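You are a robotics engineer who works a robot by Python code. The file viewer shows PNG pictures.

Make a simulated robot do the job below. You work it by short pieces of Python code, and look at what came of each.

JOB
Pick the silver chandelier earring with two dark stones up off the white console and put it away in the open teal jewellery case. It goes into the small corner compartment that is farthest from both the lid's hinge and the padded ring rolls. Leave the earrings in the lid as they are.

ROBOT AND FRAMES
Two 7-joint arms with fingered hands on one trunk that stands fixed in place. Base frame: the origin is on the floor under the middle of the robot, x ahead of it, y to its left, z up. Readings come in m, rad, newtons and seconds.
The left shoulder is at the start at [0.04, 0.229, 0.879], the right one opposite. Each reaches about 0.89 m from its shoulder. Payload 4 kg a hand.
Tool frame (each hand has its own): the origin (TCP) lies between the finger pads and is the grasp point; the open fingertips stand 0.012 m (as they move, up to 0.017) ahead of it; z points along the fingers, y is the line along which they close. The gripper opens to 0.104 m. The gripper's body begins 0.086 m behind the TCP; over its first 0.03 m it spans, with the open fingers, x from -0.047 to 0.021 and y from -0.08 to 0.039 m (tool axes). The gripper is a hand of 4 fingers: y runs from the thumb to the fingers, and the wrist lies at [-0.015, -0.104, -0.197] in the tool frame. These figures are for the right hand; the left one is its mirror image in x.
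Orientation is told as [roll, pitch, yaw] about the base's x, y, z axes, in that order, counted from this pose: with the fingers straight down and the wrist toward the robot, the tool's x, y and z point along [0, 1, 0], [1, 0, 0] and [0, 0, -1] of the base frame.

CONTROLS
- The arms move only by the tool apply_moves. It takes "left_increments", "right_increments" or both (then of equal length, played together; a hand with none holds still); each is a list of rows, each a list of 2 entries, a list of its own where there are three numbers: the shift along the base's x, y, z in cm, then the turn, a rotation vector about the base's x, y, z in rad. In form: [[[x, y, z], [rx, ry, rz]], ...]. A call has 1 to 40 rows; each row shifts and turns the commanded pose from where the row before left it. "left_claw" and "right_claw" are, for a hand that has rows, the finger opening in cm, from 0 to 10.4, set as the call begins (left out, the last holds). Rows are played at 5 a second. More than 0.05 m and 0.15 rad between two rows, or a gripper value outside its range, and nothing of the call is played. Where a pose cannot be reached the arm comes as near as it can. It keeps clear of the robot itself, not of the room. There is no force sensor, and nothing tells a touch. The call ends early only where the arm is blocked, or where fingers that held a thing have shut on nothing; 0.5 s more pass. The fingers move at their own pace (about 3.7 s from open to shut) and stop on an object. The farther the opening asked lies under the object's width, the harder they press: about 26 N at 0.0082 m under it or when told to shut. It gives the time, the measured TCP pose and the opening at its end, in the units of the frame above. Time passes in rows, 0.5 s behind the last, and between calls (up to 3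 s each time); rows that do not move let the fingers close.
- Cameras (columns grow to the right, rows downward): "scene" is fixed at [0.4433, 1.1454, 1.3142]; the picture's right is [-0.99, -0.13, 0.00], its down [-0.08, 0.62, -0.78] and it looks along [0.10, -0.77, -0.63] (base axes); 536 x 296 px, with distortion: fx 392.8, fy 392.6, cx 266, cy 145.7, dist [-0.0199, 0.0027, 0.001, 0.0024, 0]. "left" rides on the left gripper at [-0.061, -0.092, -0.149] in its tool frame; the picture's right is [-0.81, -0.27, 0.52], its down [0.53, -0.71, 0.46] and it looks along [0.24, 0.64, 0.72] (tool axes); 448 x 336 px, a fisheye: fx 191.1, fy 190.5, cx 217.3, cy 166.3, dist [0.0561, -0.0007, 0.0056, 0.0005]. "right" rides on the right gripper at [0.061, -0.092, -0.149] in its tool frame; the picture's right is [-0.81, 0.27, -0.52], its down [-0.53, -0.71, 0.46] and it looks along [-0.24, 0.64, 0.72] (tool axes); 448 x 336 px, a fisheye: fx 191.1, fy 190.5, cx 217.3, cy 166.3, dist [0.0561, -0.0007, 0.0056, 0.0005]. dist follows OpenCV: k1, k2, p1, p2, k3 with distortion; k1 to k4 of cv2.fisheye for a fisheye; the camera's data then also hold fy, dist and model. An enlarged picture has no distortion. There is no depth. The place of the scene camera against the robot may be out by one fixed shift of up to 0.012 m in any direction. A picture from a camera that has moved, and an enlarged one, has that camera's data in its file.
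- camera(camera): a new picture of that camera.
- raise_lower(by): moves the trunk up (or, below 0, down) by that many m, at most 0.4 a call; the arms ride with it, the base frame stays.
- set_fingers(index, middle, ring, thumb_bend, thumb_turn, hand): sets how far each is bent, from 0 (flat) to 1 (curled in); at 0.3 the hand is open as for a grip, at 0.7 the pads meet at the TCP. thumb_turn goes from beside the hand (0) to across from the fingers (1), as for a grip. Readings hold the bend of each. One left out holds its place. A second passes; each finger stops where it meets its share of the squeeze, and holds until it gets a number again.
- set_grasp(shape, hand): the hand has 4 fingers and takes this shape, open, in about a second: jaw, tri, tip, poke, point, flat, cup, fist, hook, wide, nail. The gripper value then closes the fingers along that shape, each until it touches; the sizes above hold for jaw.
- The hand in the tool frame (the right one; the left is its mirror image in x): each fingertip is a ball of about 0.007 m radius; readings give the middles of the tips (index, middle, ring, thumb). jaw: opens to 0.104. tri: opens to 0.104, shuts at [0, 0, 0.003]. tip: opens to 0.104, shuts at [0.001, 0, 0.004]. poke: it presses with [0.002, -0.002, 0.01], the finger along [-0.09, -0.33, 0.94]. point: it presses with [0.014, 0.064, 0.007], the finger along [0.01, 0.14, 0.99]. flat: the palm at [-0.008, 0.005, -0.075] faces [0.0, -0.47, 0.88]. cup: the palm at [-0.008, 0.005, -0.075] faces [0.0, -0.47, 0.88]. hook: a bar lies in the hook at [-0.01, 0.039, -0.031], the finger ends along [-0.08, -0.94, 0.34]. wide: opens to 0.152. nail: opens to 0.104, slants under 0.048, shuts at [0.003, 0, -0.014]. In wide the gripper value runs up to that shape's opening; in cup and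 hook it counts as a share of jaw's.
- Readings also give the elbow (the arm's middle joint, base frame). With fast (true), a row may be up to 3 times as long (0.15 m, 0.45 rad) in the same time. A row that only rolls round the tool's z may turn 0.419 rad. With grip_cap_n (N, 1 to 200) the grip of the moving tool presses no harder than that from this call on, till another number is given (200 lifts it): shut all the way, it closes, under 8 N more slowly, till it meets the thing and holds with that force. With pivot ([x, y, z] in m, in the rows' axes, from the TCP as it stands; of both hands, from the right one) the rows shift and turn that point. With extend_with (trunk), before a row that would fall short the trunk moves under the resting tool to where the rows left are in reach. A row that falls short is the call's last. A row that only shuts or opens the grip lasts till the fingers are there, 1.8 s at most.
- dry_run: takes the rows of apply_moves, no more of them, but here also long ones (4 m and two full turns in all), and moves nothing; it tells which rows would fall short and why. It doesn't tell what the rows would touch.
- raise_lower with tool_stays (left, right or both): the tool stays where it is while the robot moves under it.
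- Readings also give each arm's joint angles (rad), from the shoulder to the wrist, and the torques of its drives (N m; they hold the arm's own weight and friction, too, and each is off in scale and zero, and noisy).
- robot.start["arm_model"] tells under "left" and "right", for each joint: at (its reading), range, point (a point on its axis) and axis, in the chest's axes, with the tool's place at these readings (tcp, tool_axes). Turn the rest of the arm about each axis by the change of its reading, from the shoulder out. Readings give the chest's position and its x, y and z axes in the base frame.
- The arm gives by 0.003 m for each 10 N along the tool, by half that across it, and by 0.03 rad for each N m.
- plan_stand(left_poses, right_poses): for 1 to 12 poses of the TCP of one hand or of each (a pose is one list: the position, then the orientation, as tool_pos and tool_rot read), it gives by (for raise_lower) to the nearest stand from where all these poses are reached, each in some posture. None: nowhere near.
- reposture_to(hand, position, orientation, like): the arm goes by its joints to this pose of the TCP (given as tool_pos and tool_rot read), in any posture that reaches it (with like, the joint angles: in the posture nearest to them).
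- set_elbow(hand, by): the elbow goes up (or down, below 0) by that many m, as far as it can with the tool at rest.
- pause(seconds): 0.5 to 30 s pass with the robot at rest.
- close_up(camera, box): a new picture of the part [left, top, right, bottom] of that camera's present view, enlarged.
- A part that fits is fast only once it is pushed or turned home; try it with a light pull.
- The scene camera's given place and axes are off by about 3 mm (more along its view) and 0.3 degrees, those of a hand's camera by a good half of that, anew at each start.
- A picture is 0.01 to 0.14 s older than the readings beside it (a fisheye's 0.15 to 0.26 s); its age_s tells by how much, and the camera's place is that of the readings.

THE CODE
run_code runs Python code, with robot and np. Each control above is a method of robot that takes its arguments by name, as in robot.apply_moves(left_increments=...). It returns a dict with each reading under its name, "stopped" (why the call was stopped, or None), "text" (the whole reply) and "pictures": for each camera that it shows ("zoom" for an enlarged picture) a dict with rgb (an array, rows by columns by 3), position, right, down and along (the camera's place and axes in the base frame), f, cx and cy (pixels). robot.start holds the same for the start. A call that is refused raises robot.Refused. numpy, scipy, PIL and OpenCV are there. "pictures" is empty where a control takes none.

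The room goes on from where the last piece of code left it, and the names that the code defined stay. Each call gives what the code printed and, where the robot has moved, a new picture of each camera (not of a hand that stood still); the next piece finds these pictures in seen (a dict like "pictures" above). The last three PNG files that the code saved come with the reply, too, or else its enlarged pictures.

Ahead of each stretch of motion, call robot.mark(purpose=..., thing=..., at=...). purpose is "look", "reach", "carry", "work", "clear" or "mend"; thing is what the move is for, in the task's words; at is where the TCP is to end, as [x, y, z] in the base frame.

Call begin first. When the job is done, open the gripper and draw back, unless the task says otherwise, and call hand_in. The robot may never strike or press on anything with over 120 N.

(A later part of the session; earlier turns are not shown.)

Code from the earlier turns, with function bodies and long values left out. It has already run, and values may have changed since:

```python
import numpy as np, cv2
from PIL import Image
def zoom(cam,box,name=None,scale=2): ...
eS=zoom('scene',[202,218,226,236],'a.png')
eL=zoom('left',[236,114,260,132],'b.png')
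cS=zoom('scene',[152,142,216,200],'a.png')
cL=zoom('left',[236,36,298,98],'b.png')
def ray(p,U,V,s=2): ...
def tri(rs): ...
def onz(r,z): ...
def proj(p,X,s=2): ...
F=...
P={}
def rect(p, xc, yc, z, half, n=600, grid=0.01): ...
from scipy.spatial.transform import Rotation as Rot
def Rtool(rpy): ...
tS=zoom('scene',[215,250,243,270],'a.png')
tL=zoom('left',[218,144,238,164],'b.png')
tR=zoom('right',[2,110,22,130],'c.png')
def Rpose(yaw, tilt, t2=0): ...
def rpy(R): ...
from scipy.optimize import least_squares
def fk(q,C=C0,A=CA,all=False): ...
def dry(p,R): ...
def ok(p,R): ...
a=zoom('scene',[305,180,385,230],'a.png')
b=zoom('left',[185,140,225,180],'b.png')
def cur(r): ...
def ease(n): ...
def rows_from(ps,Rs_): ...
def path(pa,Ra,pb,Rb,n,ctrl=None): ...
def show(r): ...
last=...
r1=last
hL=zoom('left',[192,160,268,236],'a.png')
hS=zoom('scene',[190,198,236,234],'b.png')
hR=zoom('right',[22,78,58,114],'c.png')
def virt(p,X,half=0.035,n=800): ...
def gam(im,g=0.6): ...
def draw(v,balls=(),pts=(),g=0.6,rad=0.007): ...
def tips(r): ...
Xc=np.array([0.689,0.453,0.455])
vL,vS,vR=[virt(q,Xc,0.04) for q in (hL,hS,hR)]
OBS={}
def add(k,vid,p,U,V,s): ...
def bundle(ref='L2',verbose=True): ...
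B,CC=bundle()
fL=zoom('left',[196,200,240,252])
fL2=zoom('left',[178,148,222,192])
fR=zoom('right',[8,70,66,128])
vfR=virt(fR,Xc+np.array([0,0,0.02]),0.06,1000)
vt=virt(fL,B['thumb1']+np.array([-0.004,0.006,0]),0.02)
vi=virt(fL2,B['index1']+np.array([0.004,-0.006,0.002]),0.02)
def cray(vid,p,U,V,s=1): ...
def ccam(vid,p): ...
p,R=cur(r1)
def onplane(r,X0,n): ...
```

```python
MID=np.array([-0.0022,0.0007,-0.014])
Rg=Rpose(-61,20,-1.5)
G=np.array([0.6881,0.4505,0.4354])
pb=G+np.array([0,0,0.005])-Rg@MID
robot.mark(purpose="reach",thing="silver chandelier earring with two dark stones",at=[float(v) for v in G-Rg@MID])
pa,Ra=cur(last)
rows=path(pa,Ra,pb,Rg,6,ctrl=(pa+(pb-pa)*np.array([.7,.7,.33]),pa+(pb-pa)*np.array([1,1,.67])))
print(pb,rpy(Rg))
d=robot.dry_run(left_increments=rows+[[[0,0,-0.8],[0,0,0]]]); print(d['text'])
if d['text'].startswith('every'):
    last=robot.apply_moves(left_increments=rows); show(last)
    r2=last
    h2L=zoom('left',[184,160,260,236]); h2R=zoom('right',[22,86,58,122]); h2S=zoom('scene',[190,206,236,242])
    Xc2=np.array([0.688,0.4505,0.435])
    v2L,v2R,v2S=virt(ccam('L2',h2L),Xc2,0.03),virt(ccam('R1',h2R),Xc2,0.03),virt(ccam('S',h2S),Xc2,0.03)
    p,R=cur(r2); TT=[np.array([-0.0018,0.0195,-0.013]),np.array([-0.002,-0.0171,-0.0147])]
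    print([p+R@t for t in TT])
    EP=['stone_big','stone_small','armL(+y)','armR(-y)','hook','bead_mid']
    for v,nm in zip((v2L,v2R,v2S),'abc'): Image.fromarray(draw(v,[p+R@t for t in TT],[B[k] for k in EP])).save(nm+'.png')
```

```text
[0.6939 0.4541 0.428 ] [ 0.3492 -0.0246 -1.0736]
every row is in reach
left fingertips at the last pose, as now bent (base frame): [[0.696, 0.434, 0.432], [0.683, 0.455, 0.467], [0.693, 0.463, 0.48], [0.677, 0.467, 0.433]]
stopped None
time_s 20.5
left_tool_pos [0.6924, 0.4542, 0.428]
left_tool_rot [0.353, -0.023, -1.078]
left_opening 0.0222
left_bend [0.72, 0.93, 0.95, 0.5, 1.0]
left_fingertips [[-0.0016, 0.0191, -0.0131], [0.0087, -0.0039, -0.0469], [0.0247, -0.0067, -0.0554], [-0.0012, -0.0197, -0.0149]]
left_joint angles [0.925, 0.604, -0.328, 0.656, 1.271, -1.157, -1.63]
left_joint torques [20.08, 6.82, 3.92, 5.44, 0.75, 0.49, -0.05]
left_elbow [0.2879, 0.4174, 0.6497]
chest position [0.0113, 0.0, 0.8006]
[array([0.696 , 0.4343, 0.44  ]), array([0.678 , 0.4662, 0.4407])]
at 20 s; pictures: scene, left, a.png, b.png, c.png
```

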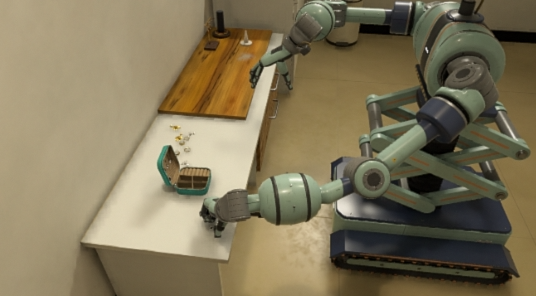

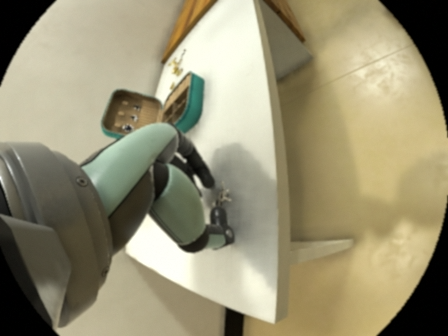

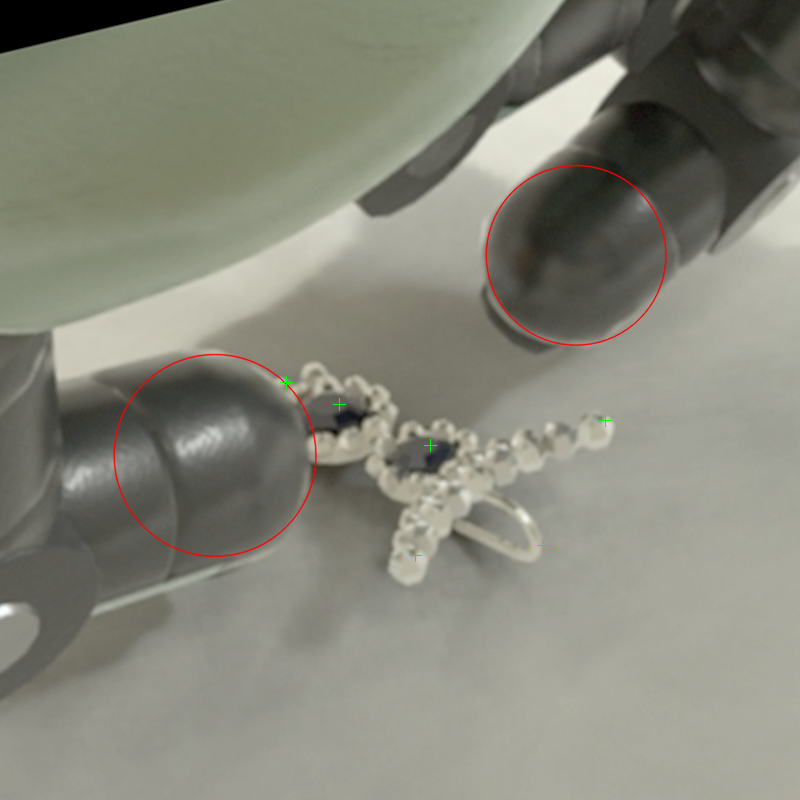

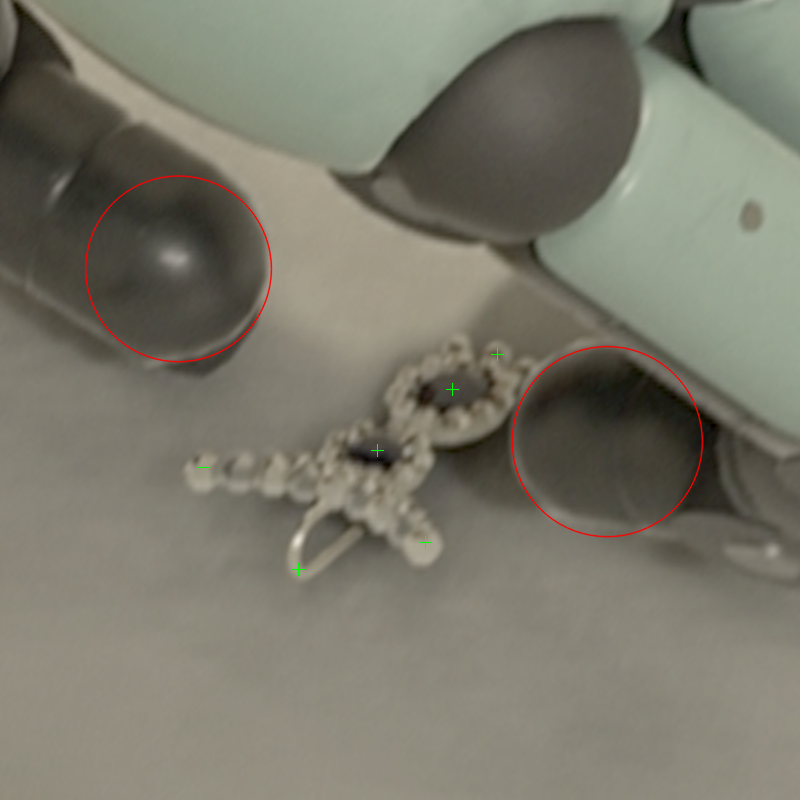

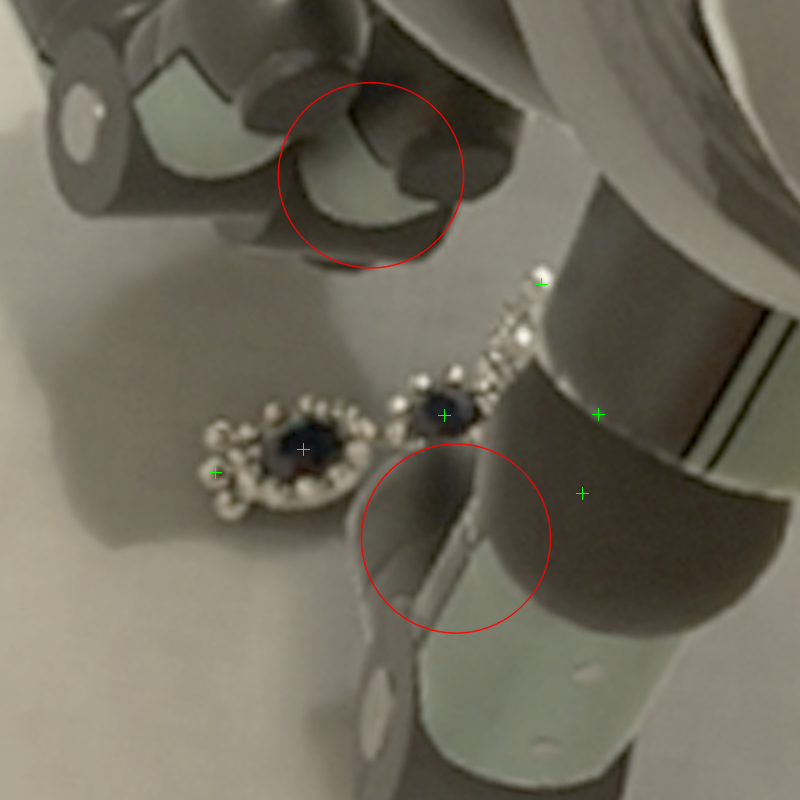

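```python
last=robot.apply_moves(left_increments=[[[0.08,0.04,-0.3],[0,0,0]],[[0.02,0.01,-0.22],[0,0,0]]]); show(last)
Z=[[0,0,0],[0,0,0]]
last=robot.apply_moves(left_increments=[Z],left_claw=0,grip_cap_n=5); show(last)
def fisheye_px(p,X):
    q=np.array(X)-p['position']; x,y,z=q@p['right'],q@p['down'],q@p['along']
    if p['model']=='radial': return p['cx']+p['f']*x/z,p['cy']+p['fy']*y/z
    r=np.hypot(x,y); th=np.arctan2(r,z); k=p['dist']; td=th*(1+k[0]*th**2+k[1]*th**4+k[2]*th**6+k[3]*th**8)
    return p['cx']+p['f']*td*x/r,p['cy']+p['fy']*td*y/r
def look(X,half=0.03,n=800,cams=(('left','L2'),('right','R1'),('scene','S'))):
    out=[]
    for cam,vid in cams:
        p=robot.camera(camera=cam)['pictures'][cam]; u,v=fisheye_px(ccam(vid,p),X); h=max(5,p['f']*half*1.15/np.linalg.norm(np.array(X)-p['position']))
        H,Wd=p['rgb'].shape[:2]
        z=zoom(cam,[int(max(0,u-h)),int(max(0,v-h)),int(min(Wd,u+h+1)),int(min(H,v+h+1))])
        out.append(virt(ccam(vid,z),X,half,n))
    return out
r3=last
V3=look(Xc2)
for v,nm in zip(V3,'abc'): Image.fromarray(draw(v,[],[B[k] for k in EP])).save(nm+'.png')
```

```text
stopped None
time_s 21.2
left_tool_pos [0.6933, 0.4544, 0.4233]
left_tool_rot [0.351, -0.023, -1.078]
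left_opening 0.0222
left_bend [0.72, 0.93, 0.95, 0.5, 1.0]
left_fingertips [[-0.0016, 0.0191, -0.0131], [0.0087, -0.0039, -0.0469], [0.0247, -0.0067, -0.0554], [-0.0012, -0.0197, -0.0149]]
left_joint angles [0.935, 0.593, -0.326, 0.618, 1.271, -1.148, -1.656]
left_joint torques [20.18, 6.53, 3.9, 5.28, 0.73, 0.46, -0.07]
left_elbow [0.295, 0.4151, 0.648]
chest position [0.0113, 0.0, 0.8006]
stopped None
time_s 22.9
left_tool_pos [0.6933, 0.4546, 0.4238]
left_tool_rot [0.353, -0.023, -1.078]
left_opening 0.0025
left_bend [0.76, 0.96, 0.97, 0.5, 1.0]
left_fingertips [[-0.0043, 0.0045, -0.015], [0.0081, -0.0048, -0.0509], [0.0254, -0.0076, -0.0584], [-0.0015, -0.0114, -0.015]]
left_joint angles [0.935, 0.593, -0.326, 0.618, 1.271, -1.15, -1.655]
left_joint torques [19.05, 6.57, 3.72, 5.1, 0.67, 0.19, -0.02]
left_elbow [0.2899, 0.4164, 0.6518]
chest position [0.0112, 0.0, 0.8006]
at 23 s; pictures: scene, left, a.png, b.png, c.png
```

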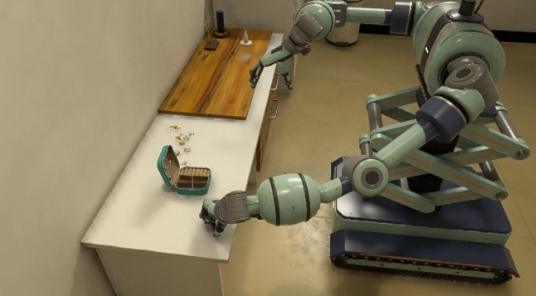

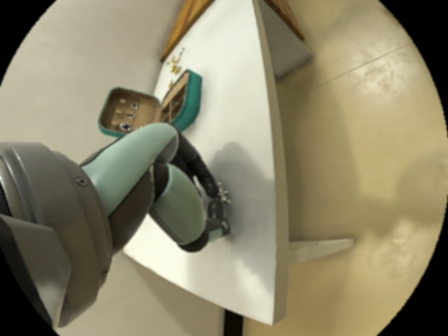

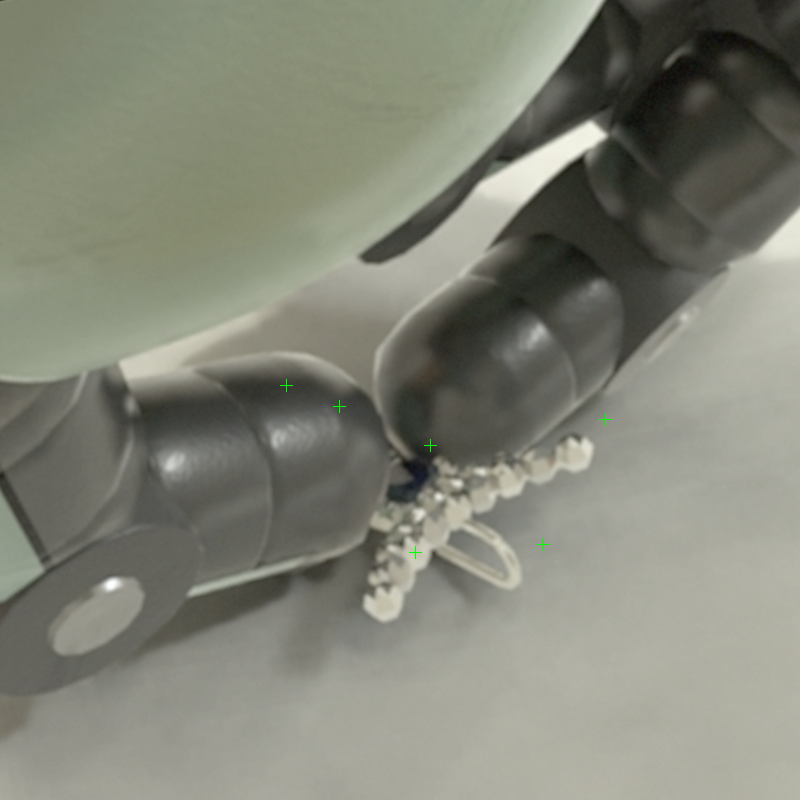

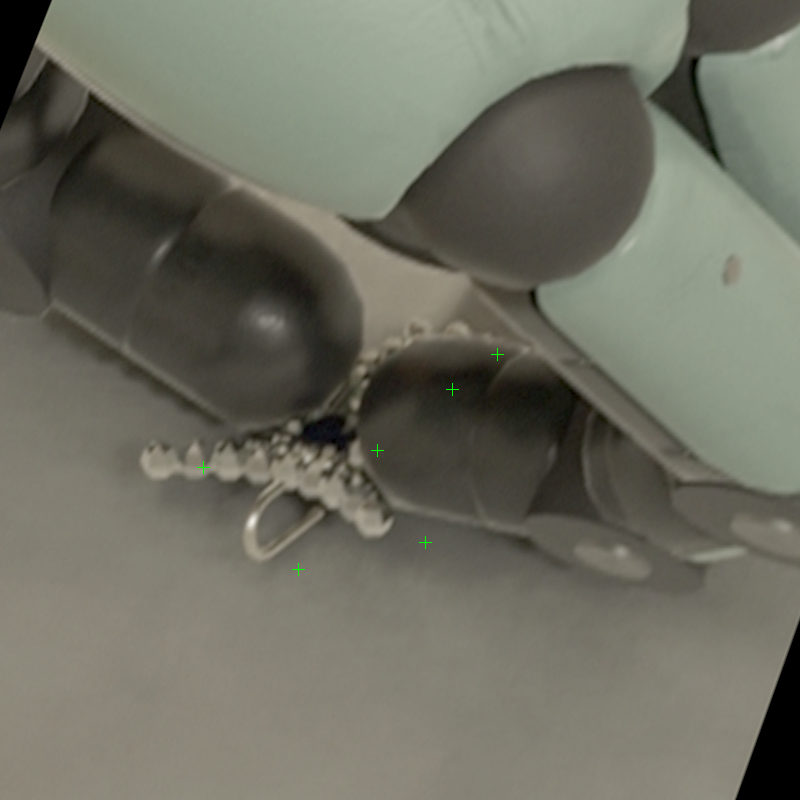

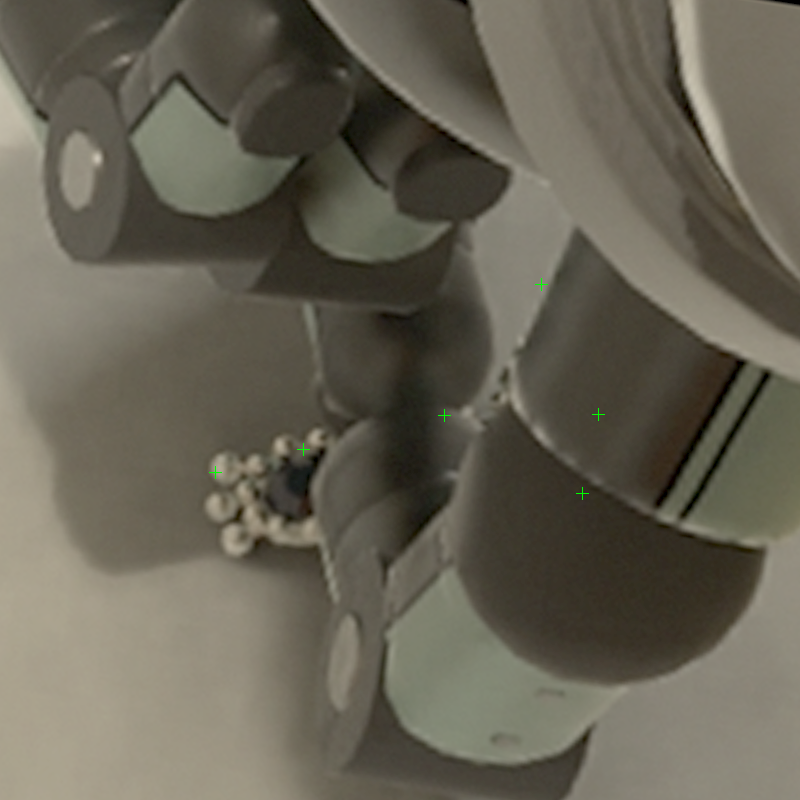

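```python
robot.mark(purpose="carry",thing="silver chandelier earring with two dark stones",at=[0.776,0.319,0.455])
last=robot.apply_moves(left_increments=[[[0,0,dz],[0,0,0]] for dz in (0.4,0.8,0.8,0.8,0.8,0.6)]); show(last)
r4=last
p,R=cur(r4); Xm=np.mean(tips(r4),0)
V4=look(Xm+np.array([0,0,-0.004]))
for v,nm in zip(V4,'abc'): Image.fromarray(draw(v)).save(nm+'.png')
```

```text
stopped stopped in row 5 (left hand): the held thing left the tool; the commanded pose is now the measured one
time_s 24.2
left_tool_pos [0.6931, 0.4548, 0.4566]
left_tool_rot [0.352, -0.02, -1.076]
left_opening 0.0
left_bend [0.77, 0.98, 1.0, 0.5, 1.0]
left_fingertips [[-0.0048, 0.003, -0.0144], [0.0076, -0.0027, -0.0547], [0.026, -0.0047, -0.0628], [-0.0024, -0.0091, -0.0156]]
left_joint angles [0.932, 0.63, -0.328, 0.733, 1.255, -1.203, -1.559]
left_joint torques [19.34, 6.97, 4.39, 5.24, 0.82, 0.4, -0.08]
left_elbow [0.2851, 0.4259, 0.6533]
chest position [0.0113, 0.0, 0.8006]
at 24 s; pictures: scene, left, a.png, b.png, c.png
```

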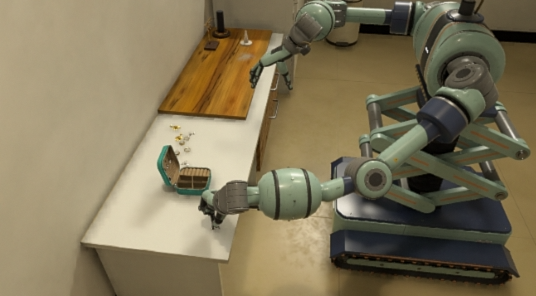

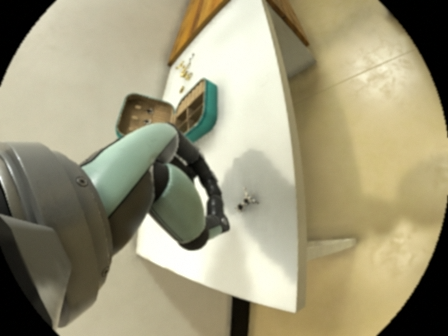

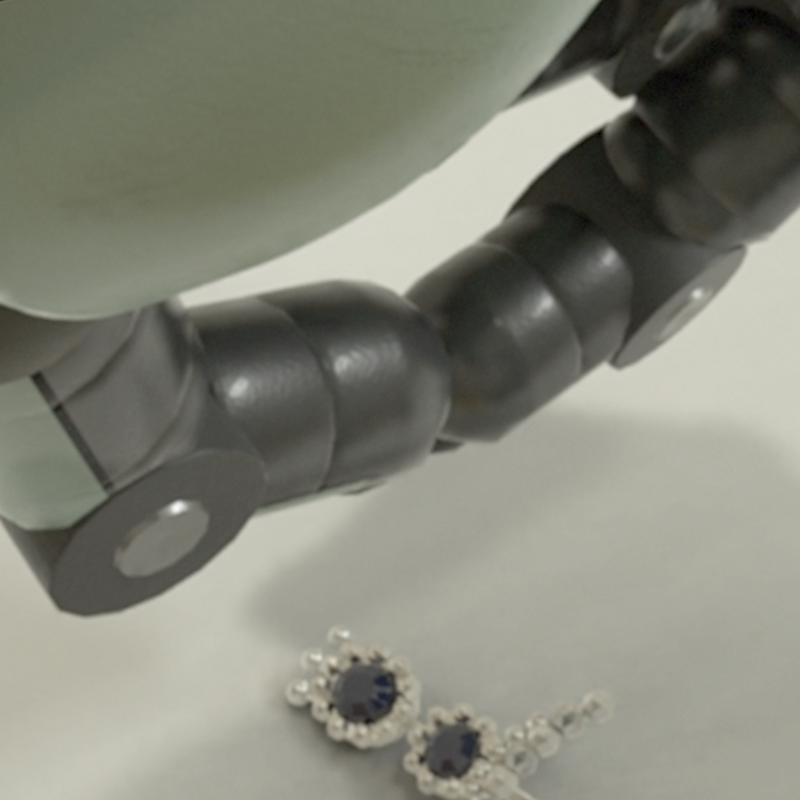

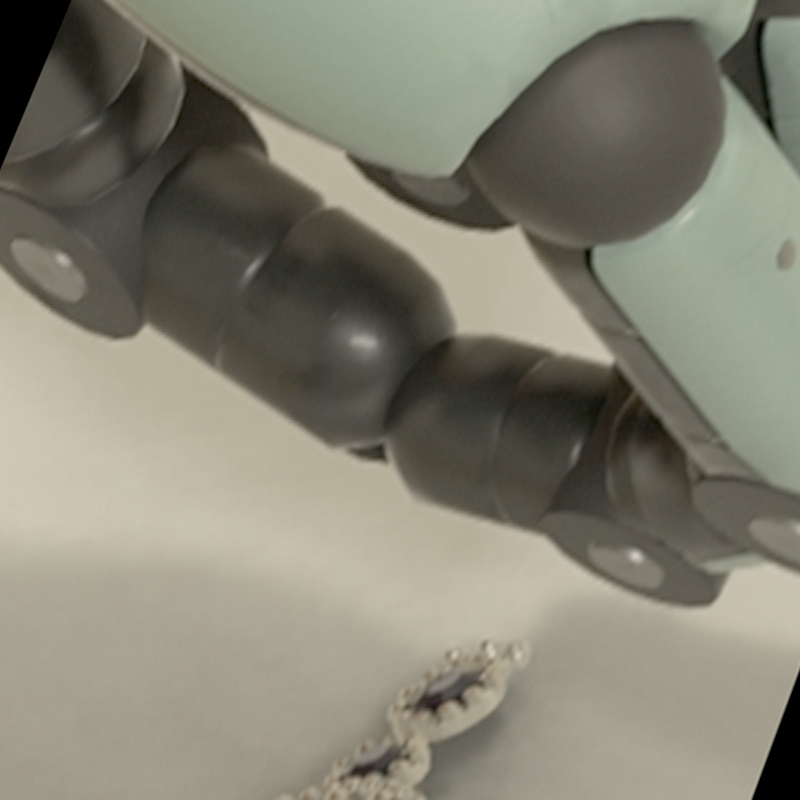

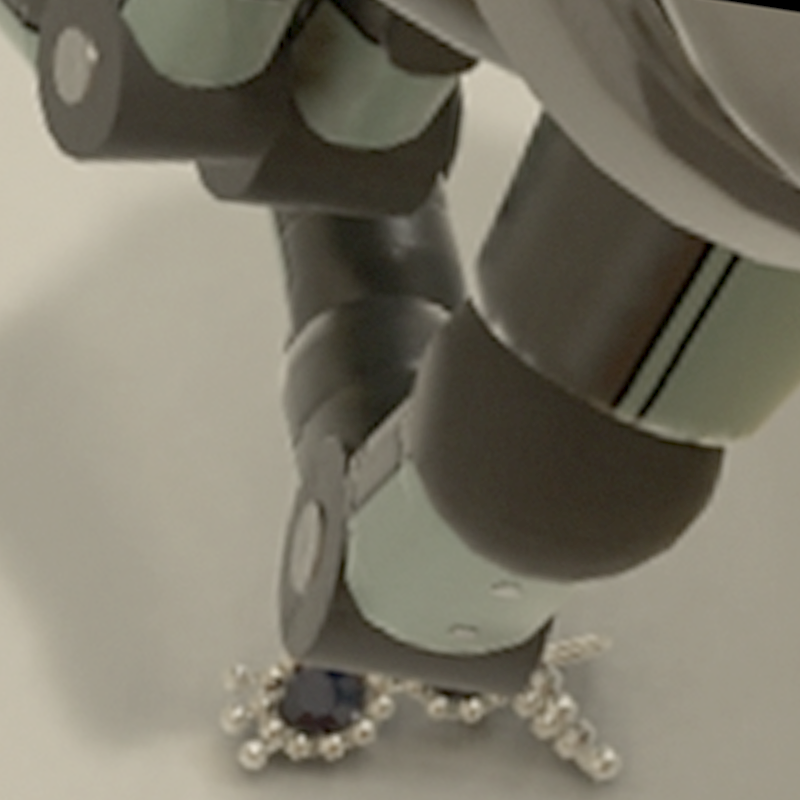

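```python
V5=look(np.array([0.686,0.455,0.431]),0.022)
for v,nm in zip(V5,'abc'): Image.fromarray(draw(v,g=0.9)).save(nm+'.png')
# closed state analysis
for nm,o in {'thumb':[(V3[0],285,452),(V3[1],262,328)],'index':[(V3[0],468,375),(V3[1],446,425),(V3[2],402,340)],'armR':[(V3[0],574,452),(V3[1],374,519)],'armL':[(V3[0],383,602),(V3[1],160,460)],'small':[(V3[0],408,478),(V3[1],328,434)],'hook':[(V3[0],516,584),(V3[1],258,556)]}.items():
    X,e=tri([ray(*a,1) for a in o]); print(nm,X,[np.linalg.norm(q).round(1) for q in e])
print(tips(r3))
```

```text
thumb [0.6819 0.4606 0.4368] [np.float64(0.2), np.float64(0.2)]
index [0.6892 0.4453 0.4357] [np.float64(0.5), np.float64(0.3), np.float64(0.4)]
armR [0.6792 0.4399 0.4352] [np.float64(0.5), np.float64(0.5)]
armL [0.6704 0.4564 0.4319] [np.float64(0.5), np.float64(0.5)]
small [0.6822 0.4516 0.4328] [np.float64(0.5), np.float64(0.5)]
hook [0.6727 0.4461 0.4294] [np.float64(0.6), np.float64(0.6)]
[array([0.6872, 0.4465, 0.4365]), array([0.682 , 0.4618, 0.4371])]
at 24 s; pictures: a.png, b.png, c.png
```

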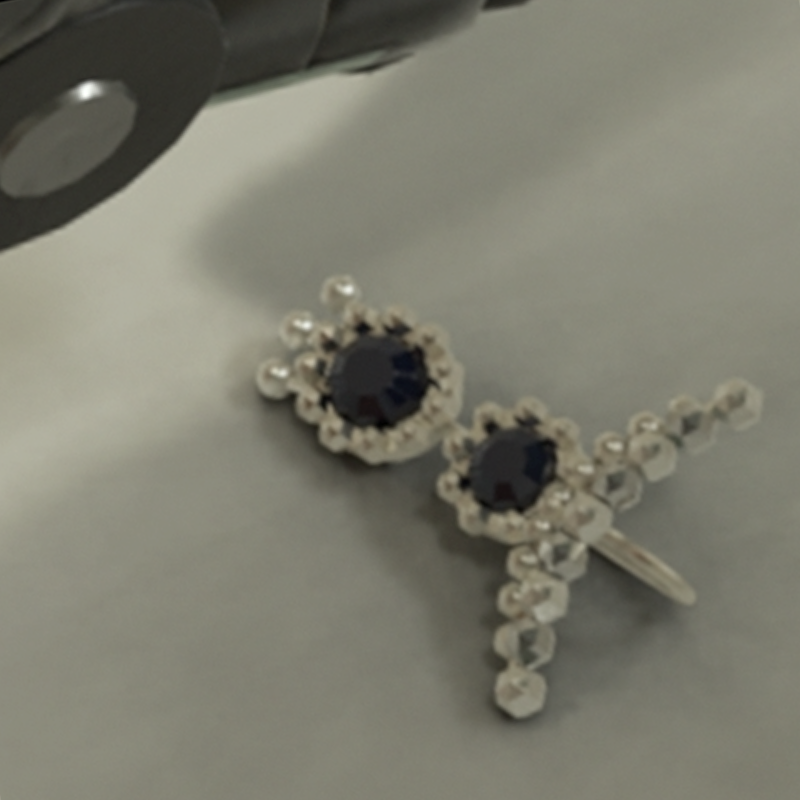

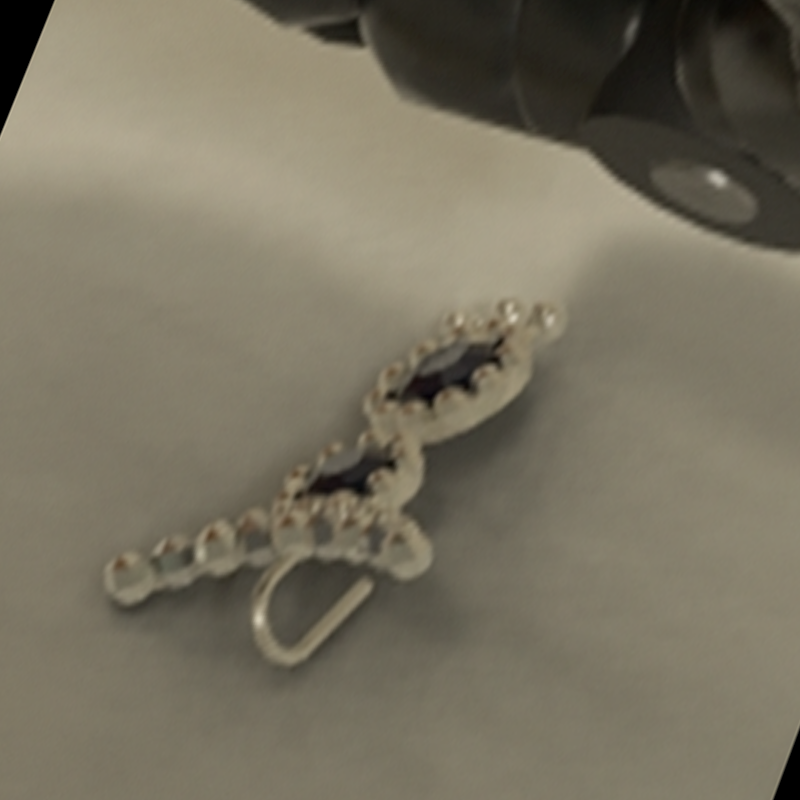

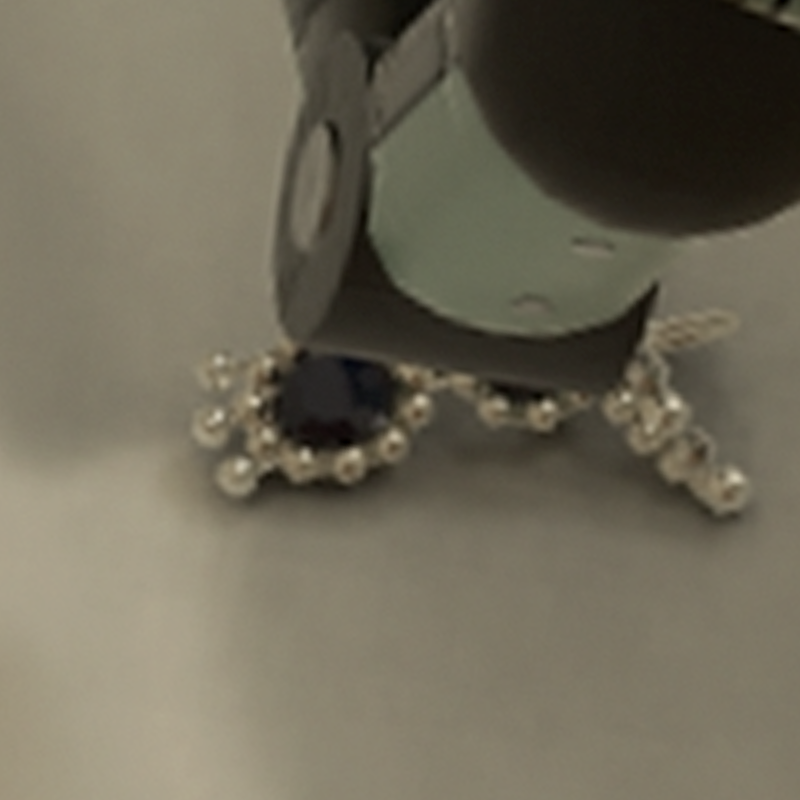

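```python
pr=np.array(last['right_tool_pos']);Rr=Rtool(last['right_tool_rot'])
Xt=pr+Rr@np.array(last['right_fingertips'][3]); Xi=pr+Rr@np.array(last['right_fingertips'][0])
vv=look(Xt+[0,0,0.005],0.022,cams=(('scene','S'),))[0]; vv2=look(Xi+[0,0,0.005],0.022,cams=(('scene','S'),))[0]
Image.fromarray(np.hstack([draw(vv,[Xt]),draw(vv2,[Xi])])).save('a.png')
ca=ccam('S',a); pl=np.array([0.3484,0.5201,0.6002]); Rl=Rtool([0.003,0.004,0.002])
T=[pl+Rl@np.array(t) for t in ([-0.0005,0.0578,0.0025],[-0.0005,-0.0591,0.0024],[0.0252,-0.0078,-0.051])]
Image.fromarray(np.hstack([draw(virt(ca,t,0.022,600),[t]) for t in T])).save('b.png')
V6=look(Xm+np.array([0,0,-0.003]),0.012,cams=(('left','L2'),('right','R1')))
Image.fromarray(np.hstack([draw(v,tips(r4),g=0.5) for v in V6])).save('c.png')
```

```text
at 24 s; pictures: a.png, b.png, c.png
```

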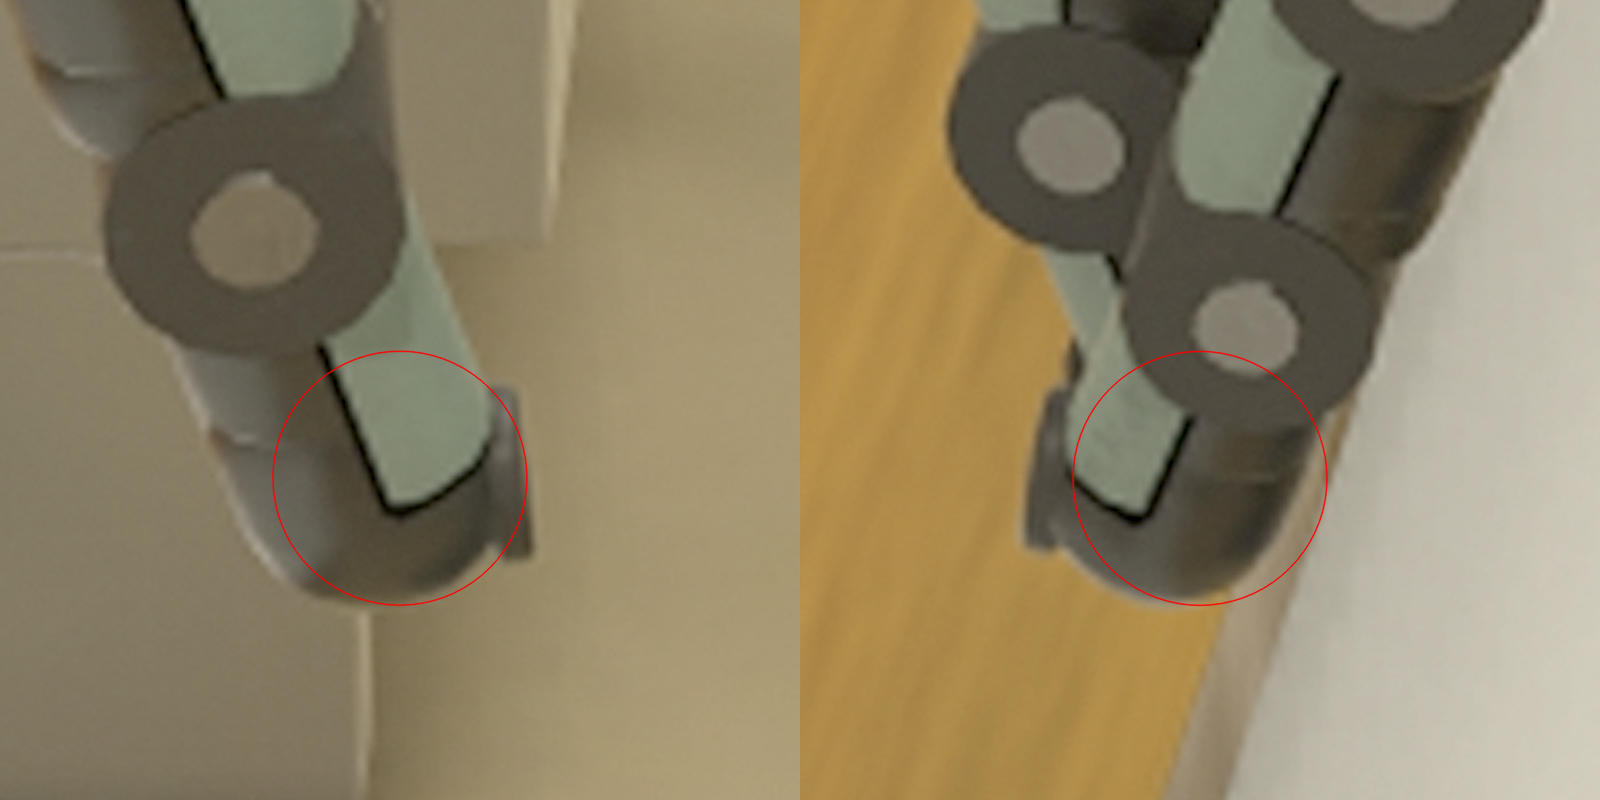

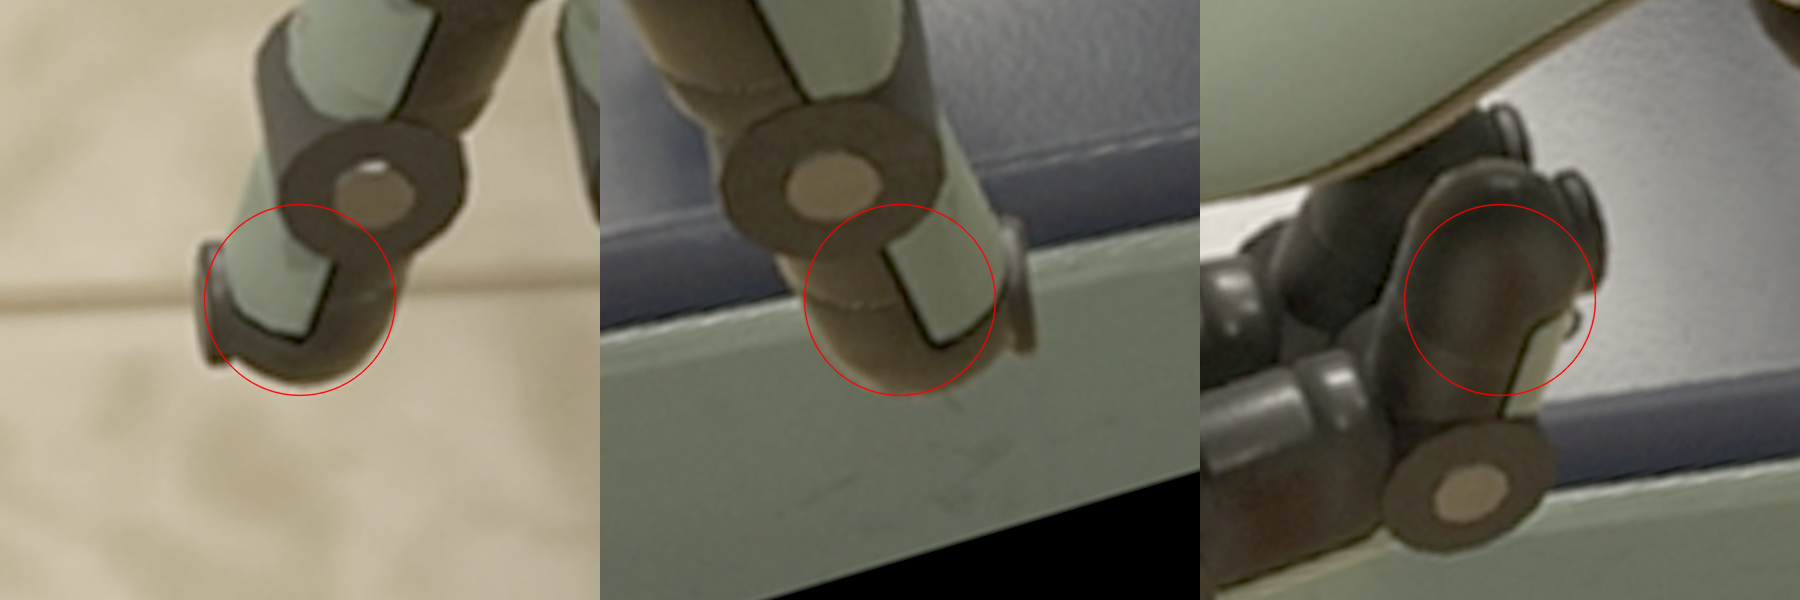

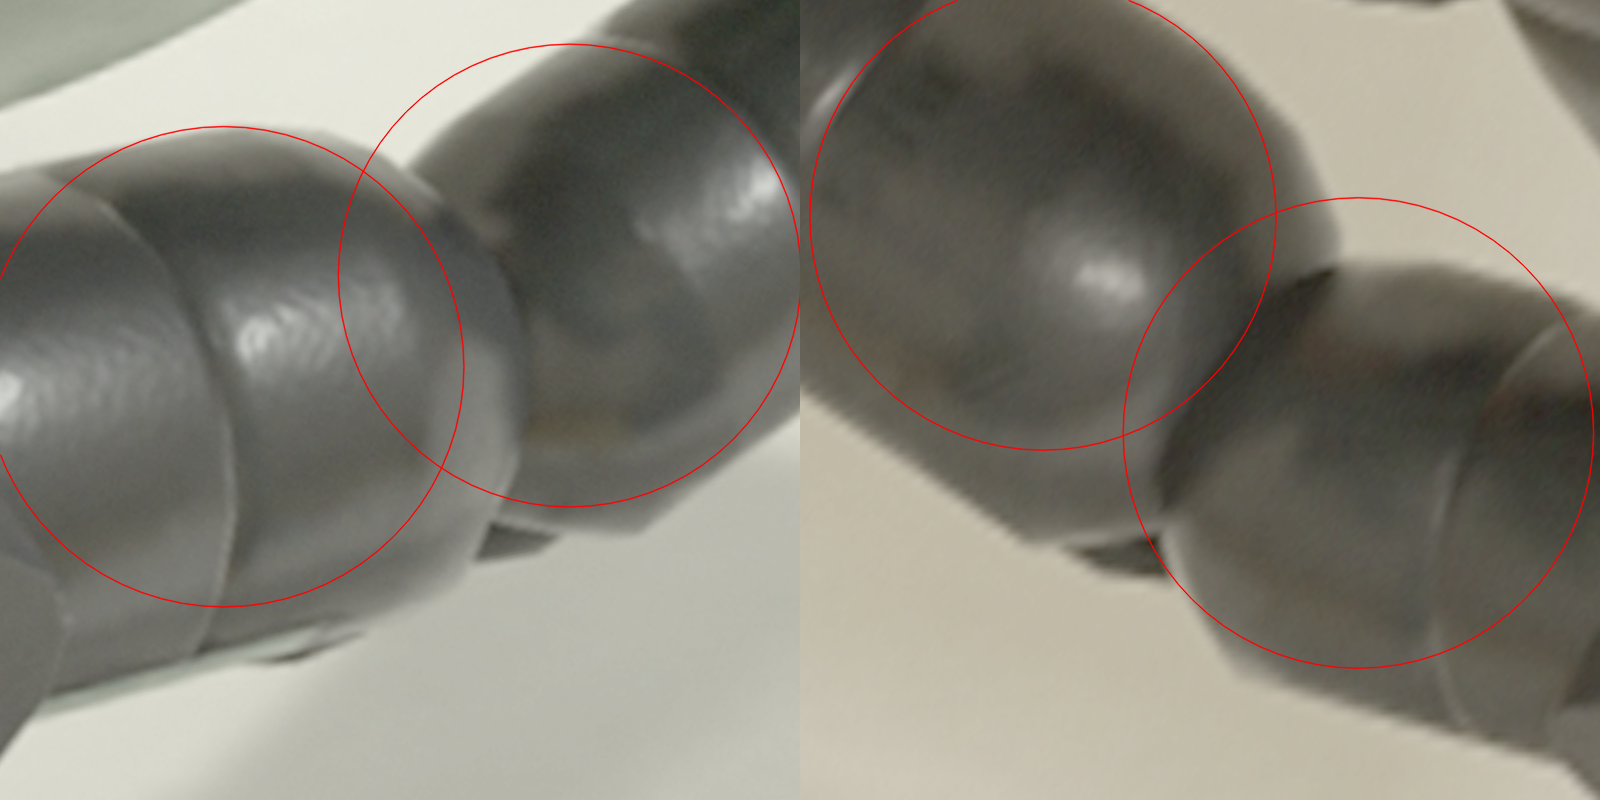

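```python
N={}
for nm,o in {'big':[(0,378,381),(1,450,370),(2,337,400)],'small':[(0,512,469),(1,350,472)],'armL':[(0,520,692),(1,131,579),(2,725,490)],'armR':[(0,738,404),(1,403,551)],
 'beadL':[(0,276,378),(1,458,330),(2,238,475)],'beadM':[(0,299,330),(1,509,316),(2,211,426)],'beadR':[(0,340,294),(1,546,320),(2,216,372)],'hookend':[(0,690,598),(1,275,655),(2,733,321)],'Vmid':[(0,588,521),(1,296,533)]}.items():
    X,e=tri([ray(V5[a_[0]],a_[1],a_[2],1) for a_ in o]); N[nm]=X; print(nm,X,[q.round(1) for q in e])
ax=N['big']-N['small']; lat=N['armL']-N['armR']
print(np.degrees(np.arctan2(ax[1],ax[0])),np.degrees(np.arcsin(ax[2]/np.linalg.norm(ax))),np.degrees(np.arctan2(lat[1],lat[0])),np.degrees(np.arcsin(lat[2]/np.linalg.norm(lat))),np.linalg.norm(ax),np.linalg.norm(lat))
Image.fromarray(np.hstack([draw(virt(v,np.array([0.684,0.454,0.431]),0.02),g=0.5) for v in V3[:2]])).save('a.png')
```

```text
big [0.6893 0.4557 0.4303] [array([0.5, 0.1, 0.5]), array([-0.4, -0.2, -0.4]), array([-0.1,  0.1, -0.1])]
small [0.6798 0.4504 0.4316] [array([0.5, 0.2, 0.4]), array([-0.5, -0.2, -0.4])]
armL [0.6676 0.4528 0.4278] [array([0.4, 0. , 0.3]), array([-0.2, -0.1, -0.2]), array([-0.2,  0.1, -0.1])]
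armR [0.6765 0.4391 0.4371] [array([0.3, 0.1, 0.3]), array([-0.3, -0.1, -0.3])]
beadL [0.6931 0.4607 0.4277] [array([0.4, 0.1, 0.4]), array([-0.1, -0.2, -0.2]), array([-0.3,  0.1, -0.2])]
beadM [0.6954 0.459  0.4291] [array([0.5, 0.1, 0.4]), array([-0.2, -0.2, -0.3]), array([-0.3,  0.1, -0.2])]
beadR [0.6961 0.4563 0.4306] [array([0.4, 0.1, 0.4]), array([-0.2, -0.2, -0.3]), array([-0.2,  0.1, -0.1])]
hookend [0.6707 0.4426 0.4293] [array([ 0.4, -0.2,  0.4]), array([-0.2, -0.1, -0.2]), array([-0.2,  0.2, -0.2])]
Vmid [0.6748 0.4475 0.432 ] [array([0.4, 0.1, 0.3]), array([-0.4, -0.1, -0.3])]
28.973293774216224 -6.96162590784686 122.9283022613468 -29.525874942564005 0.010963698266367628 0.01887221527914968
at 24 s; pictures: a.png
```

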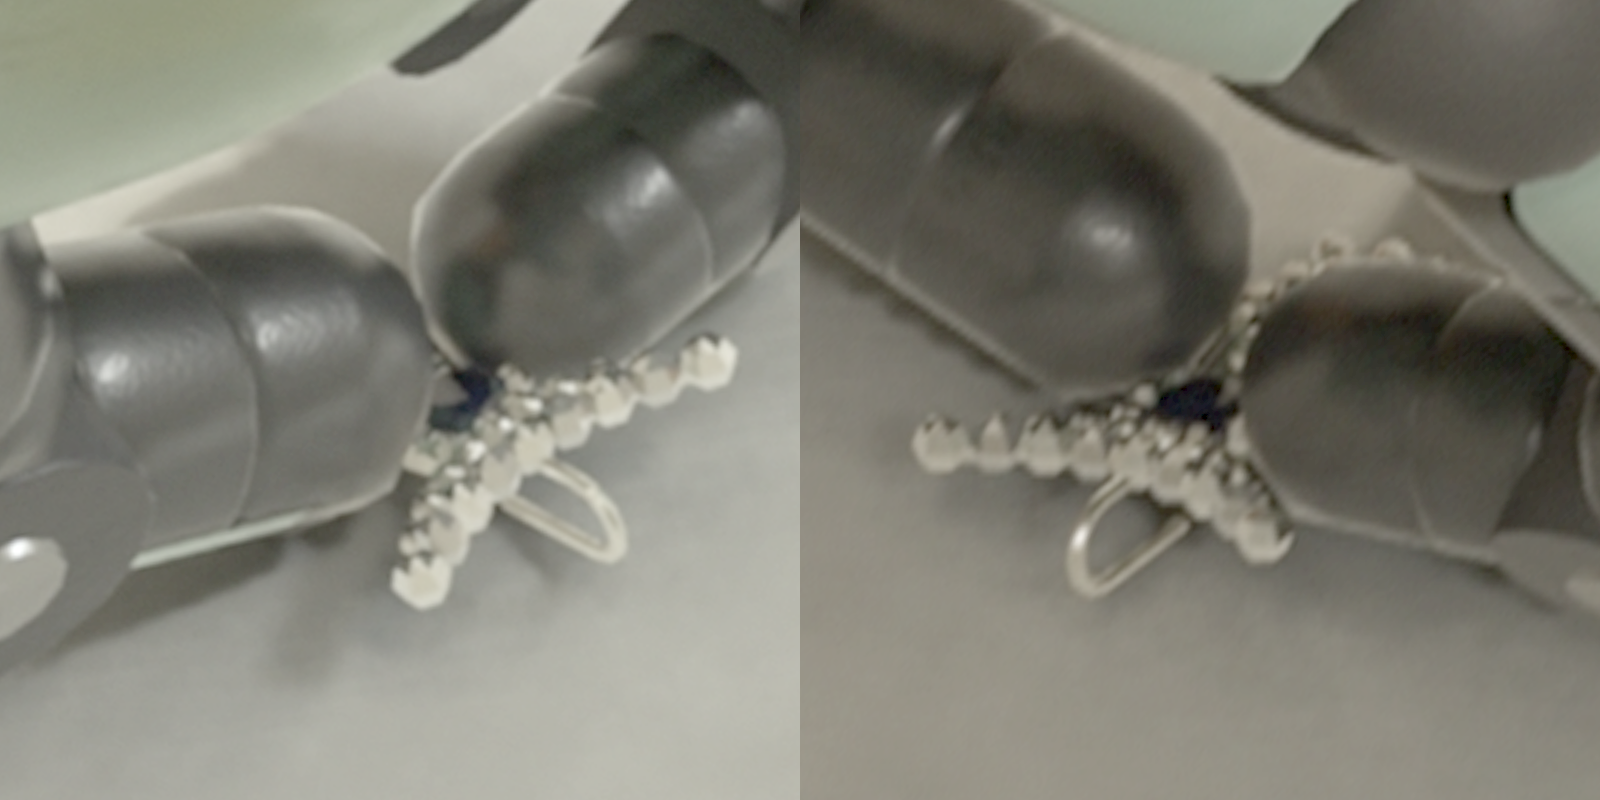

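```python
Q=np.array([0.6763,0.4400,0.4365])
Rg2=Rpose(6,15); MID2=np.array([-0.001,0,0.004])
robot.mark(purpose="mend",thing="silver chandelier earring with two dark stones",at=[float(v) for v in Q-Rg2@MID2])
pa,Ra=cur(last); pb=Q+np.array([0,0,0.015])-Rg2@MID2
rows=path(pa,Ra,pb,Rg2,14,ctrl=(pa+(pb-pa)/3+[0,0,0.006],pa+(pb-pa)*2/3+[0,0,0.006]))
print(pb,max(np.linalg.norm(x[1]) for x in rows))
d=robot.dry_run(left_increments=rows+[[[0,0,-1.6],[0,0,0]]]); print(d['text'])
if d['text'].startswith('every'):
    last=robot.set_grasp(shape='tip',hand='left'); show(last)
    last=robot.apply_moves(left_increments=rows,left_claw=1.4,grip_cap_n=200); show(last)
    r7=last
    V7=look(Q+np.array([0.002,0.004,0.008]),0.03)
    for v,nm in zip(V7,'abc'): Image.fromarray(draw(v,tips(r7),list(N.values()))).save(nm+'.png')
    print(tips(r7))
```

```text
[0.6763 0.4399 0.4556] 0.12588777929334596
every row is in reach
left fingertips at the last pose, as now bent (base frame): [[0.681, 0.432, 0.452], [0.675, 0.433, 0.495], [0.671, 0.447, 0.507], [0.669, 0.432, 0.454]]
stopped None
time_s 25.1
left_tool_pos [0.6931, 0.4546, 0.4563]
left_tool_rot [0.352, -0.02, -1.078]
left_opening 0.0934
left_bend [0.33, 0.93, 0.95, 0.34, 0.98]
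left_fingertips [[0.0002, 0.0553, 0.0032], [0.0078, -0.0043, -0.0472], [0.0249, -0.0075, -0.0562], [-0.0012, -0.0571, 0.0021]]
left_joint angles [0.932, 0.628, -0.328, 0.731, 1.255, -1.203, -1.56]
left_joint torques [19.63, 6.85, 4.44, 5.89, 0.8, 0.44, -0.02]
left_elbow [0.2854, 0.4223, 0.6554]
chest position [0.0113, 0.0, 0.8006]
stopped None
time_s 28.4
left_tool_pos [0.6769, 0.4413, 0.4566]
left_tool_rot [0.263, 0.001, 0.105]
left_opening 0.0153
left_bend [0.65, 0.93, 0.95, 0.65, 1.0]
left_fingertips [[-0.0009, 0.014, 0.0045], [0.0091, -0.0029, -0.0472], [0.0249, -0.0075, -0.0562], [-0.0003, -0.0143, 0.0036]]
left_joint angles [0.726, 0.571, -0.347, 1.25, 0.323, -1.232, 0.138]
left_joint torques [19.02, 6.36, 5.59, 5.6, -0.04, 0.82, -0.1]
left_elbow [0.2571, 0.4053, 0.5981]
chest position [0.0113, 0.0, 0.8006]
[array([0.6908, 0.4431, 0.452 ]), array([0.6626, 0.4404, 0.4531])]
at 28 s; pictures: scene, left, a.png, b.png, c.png
```

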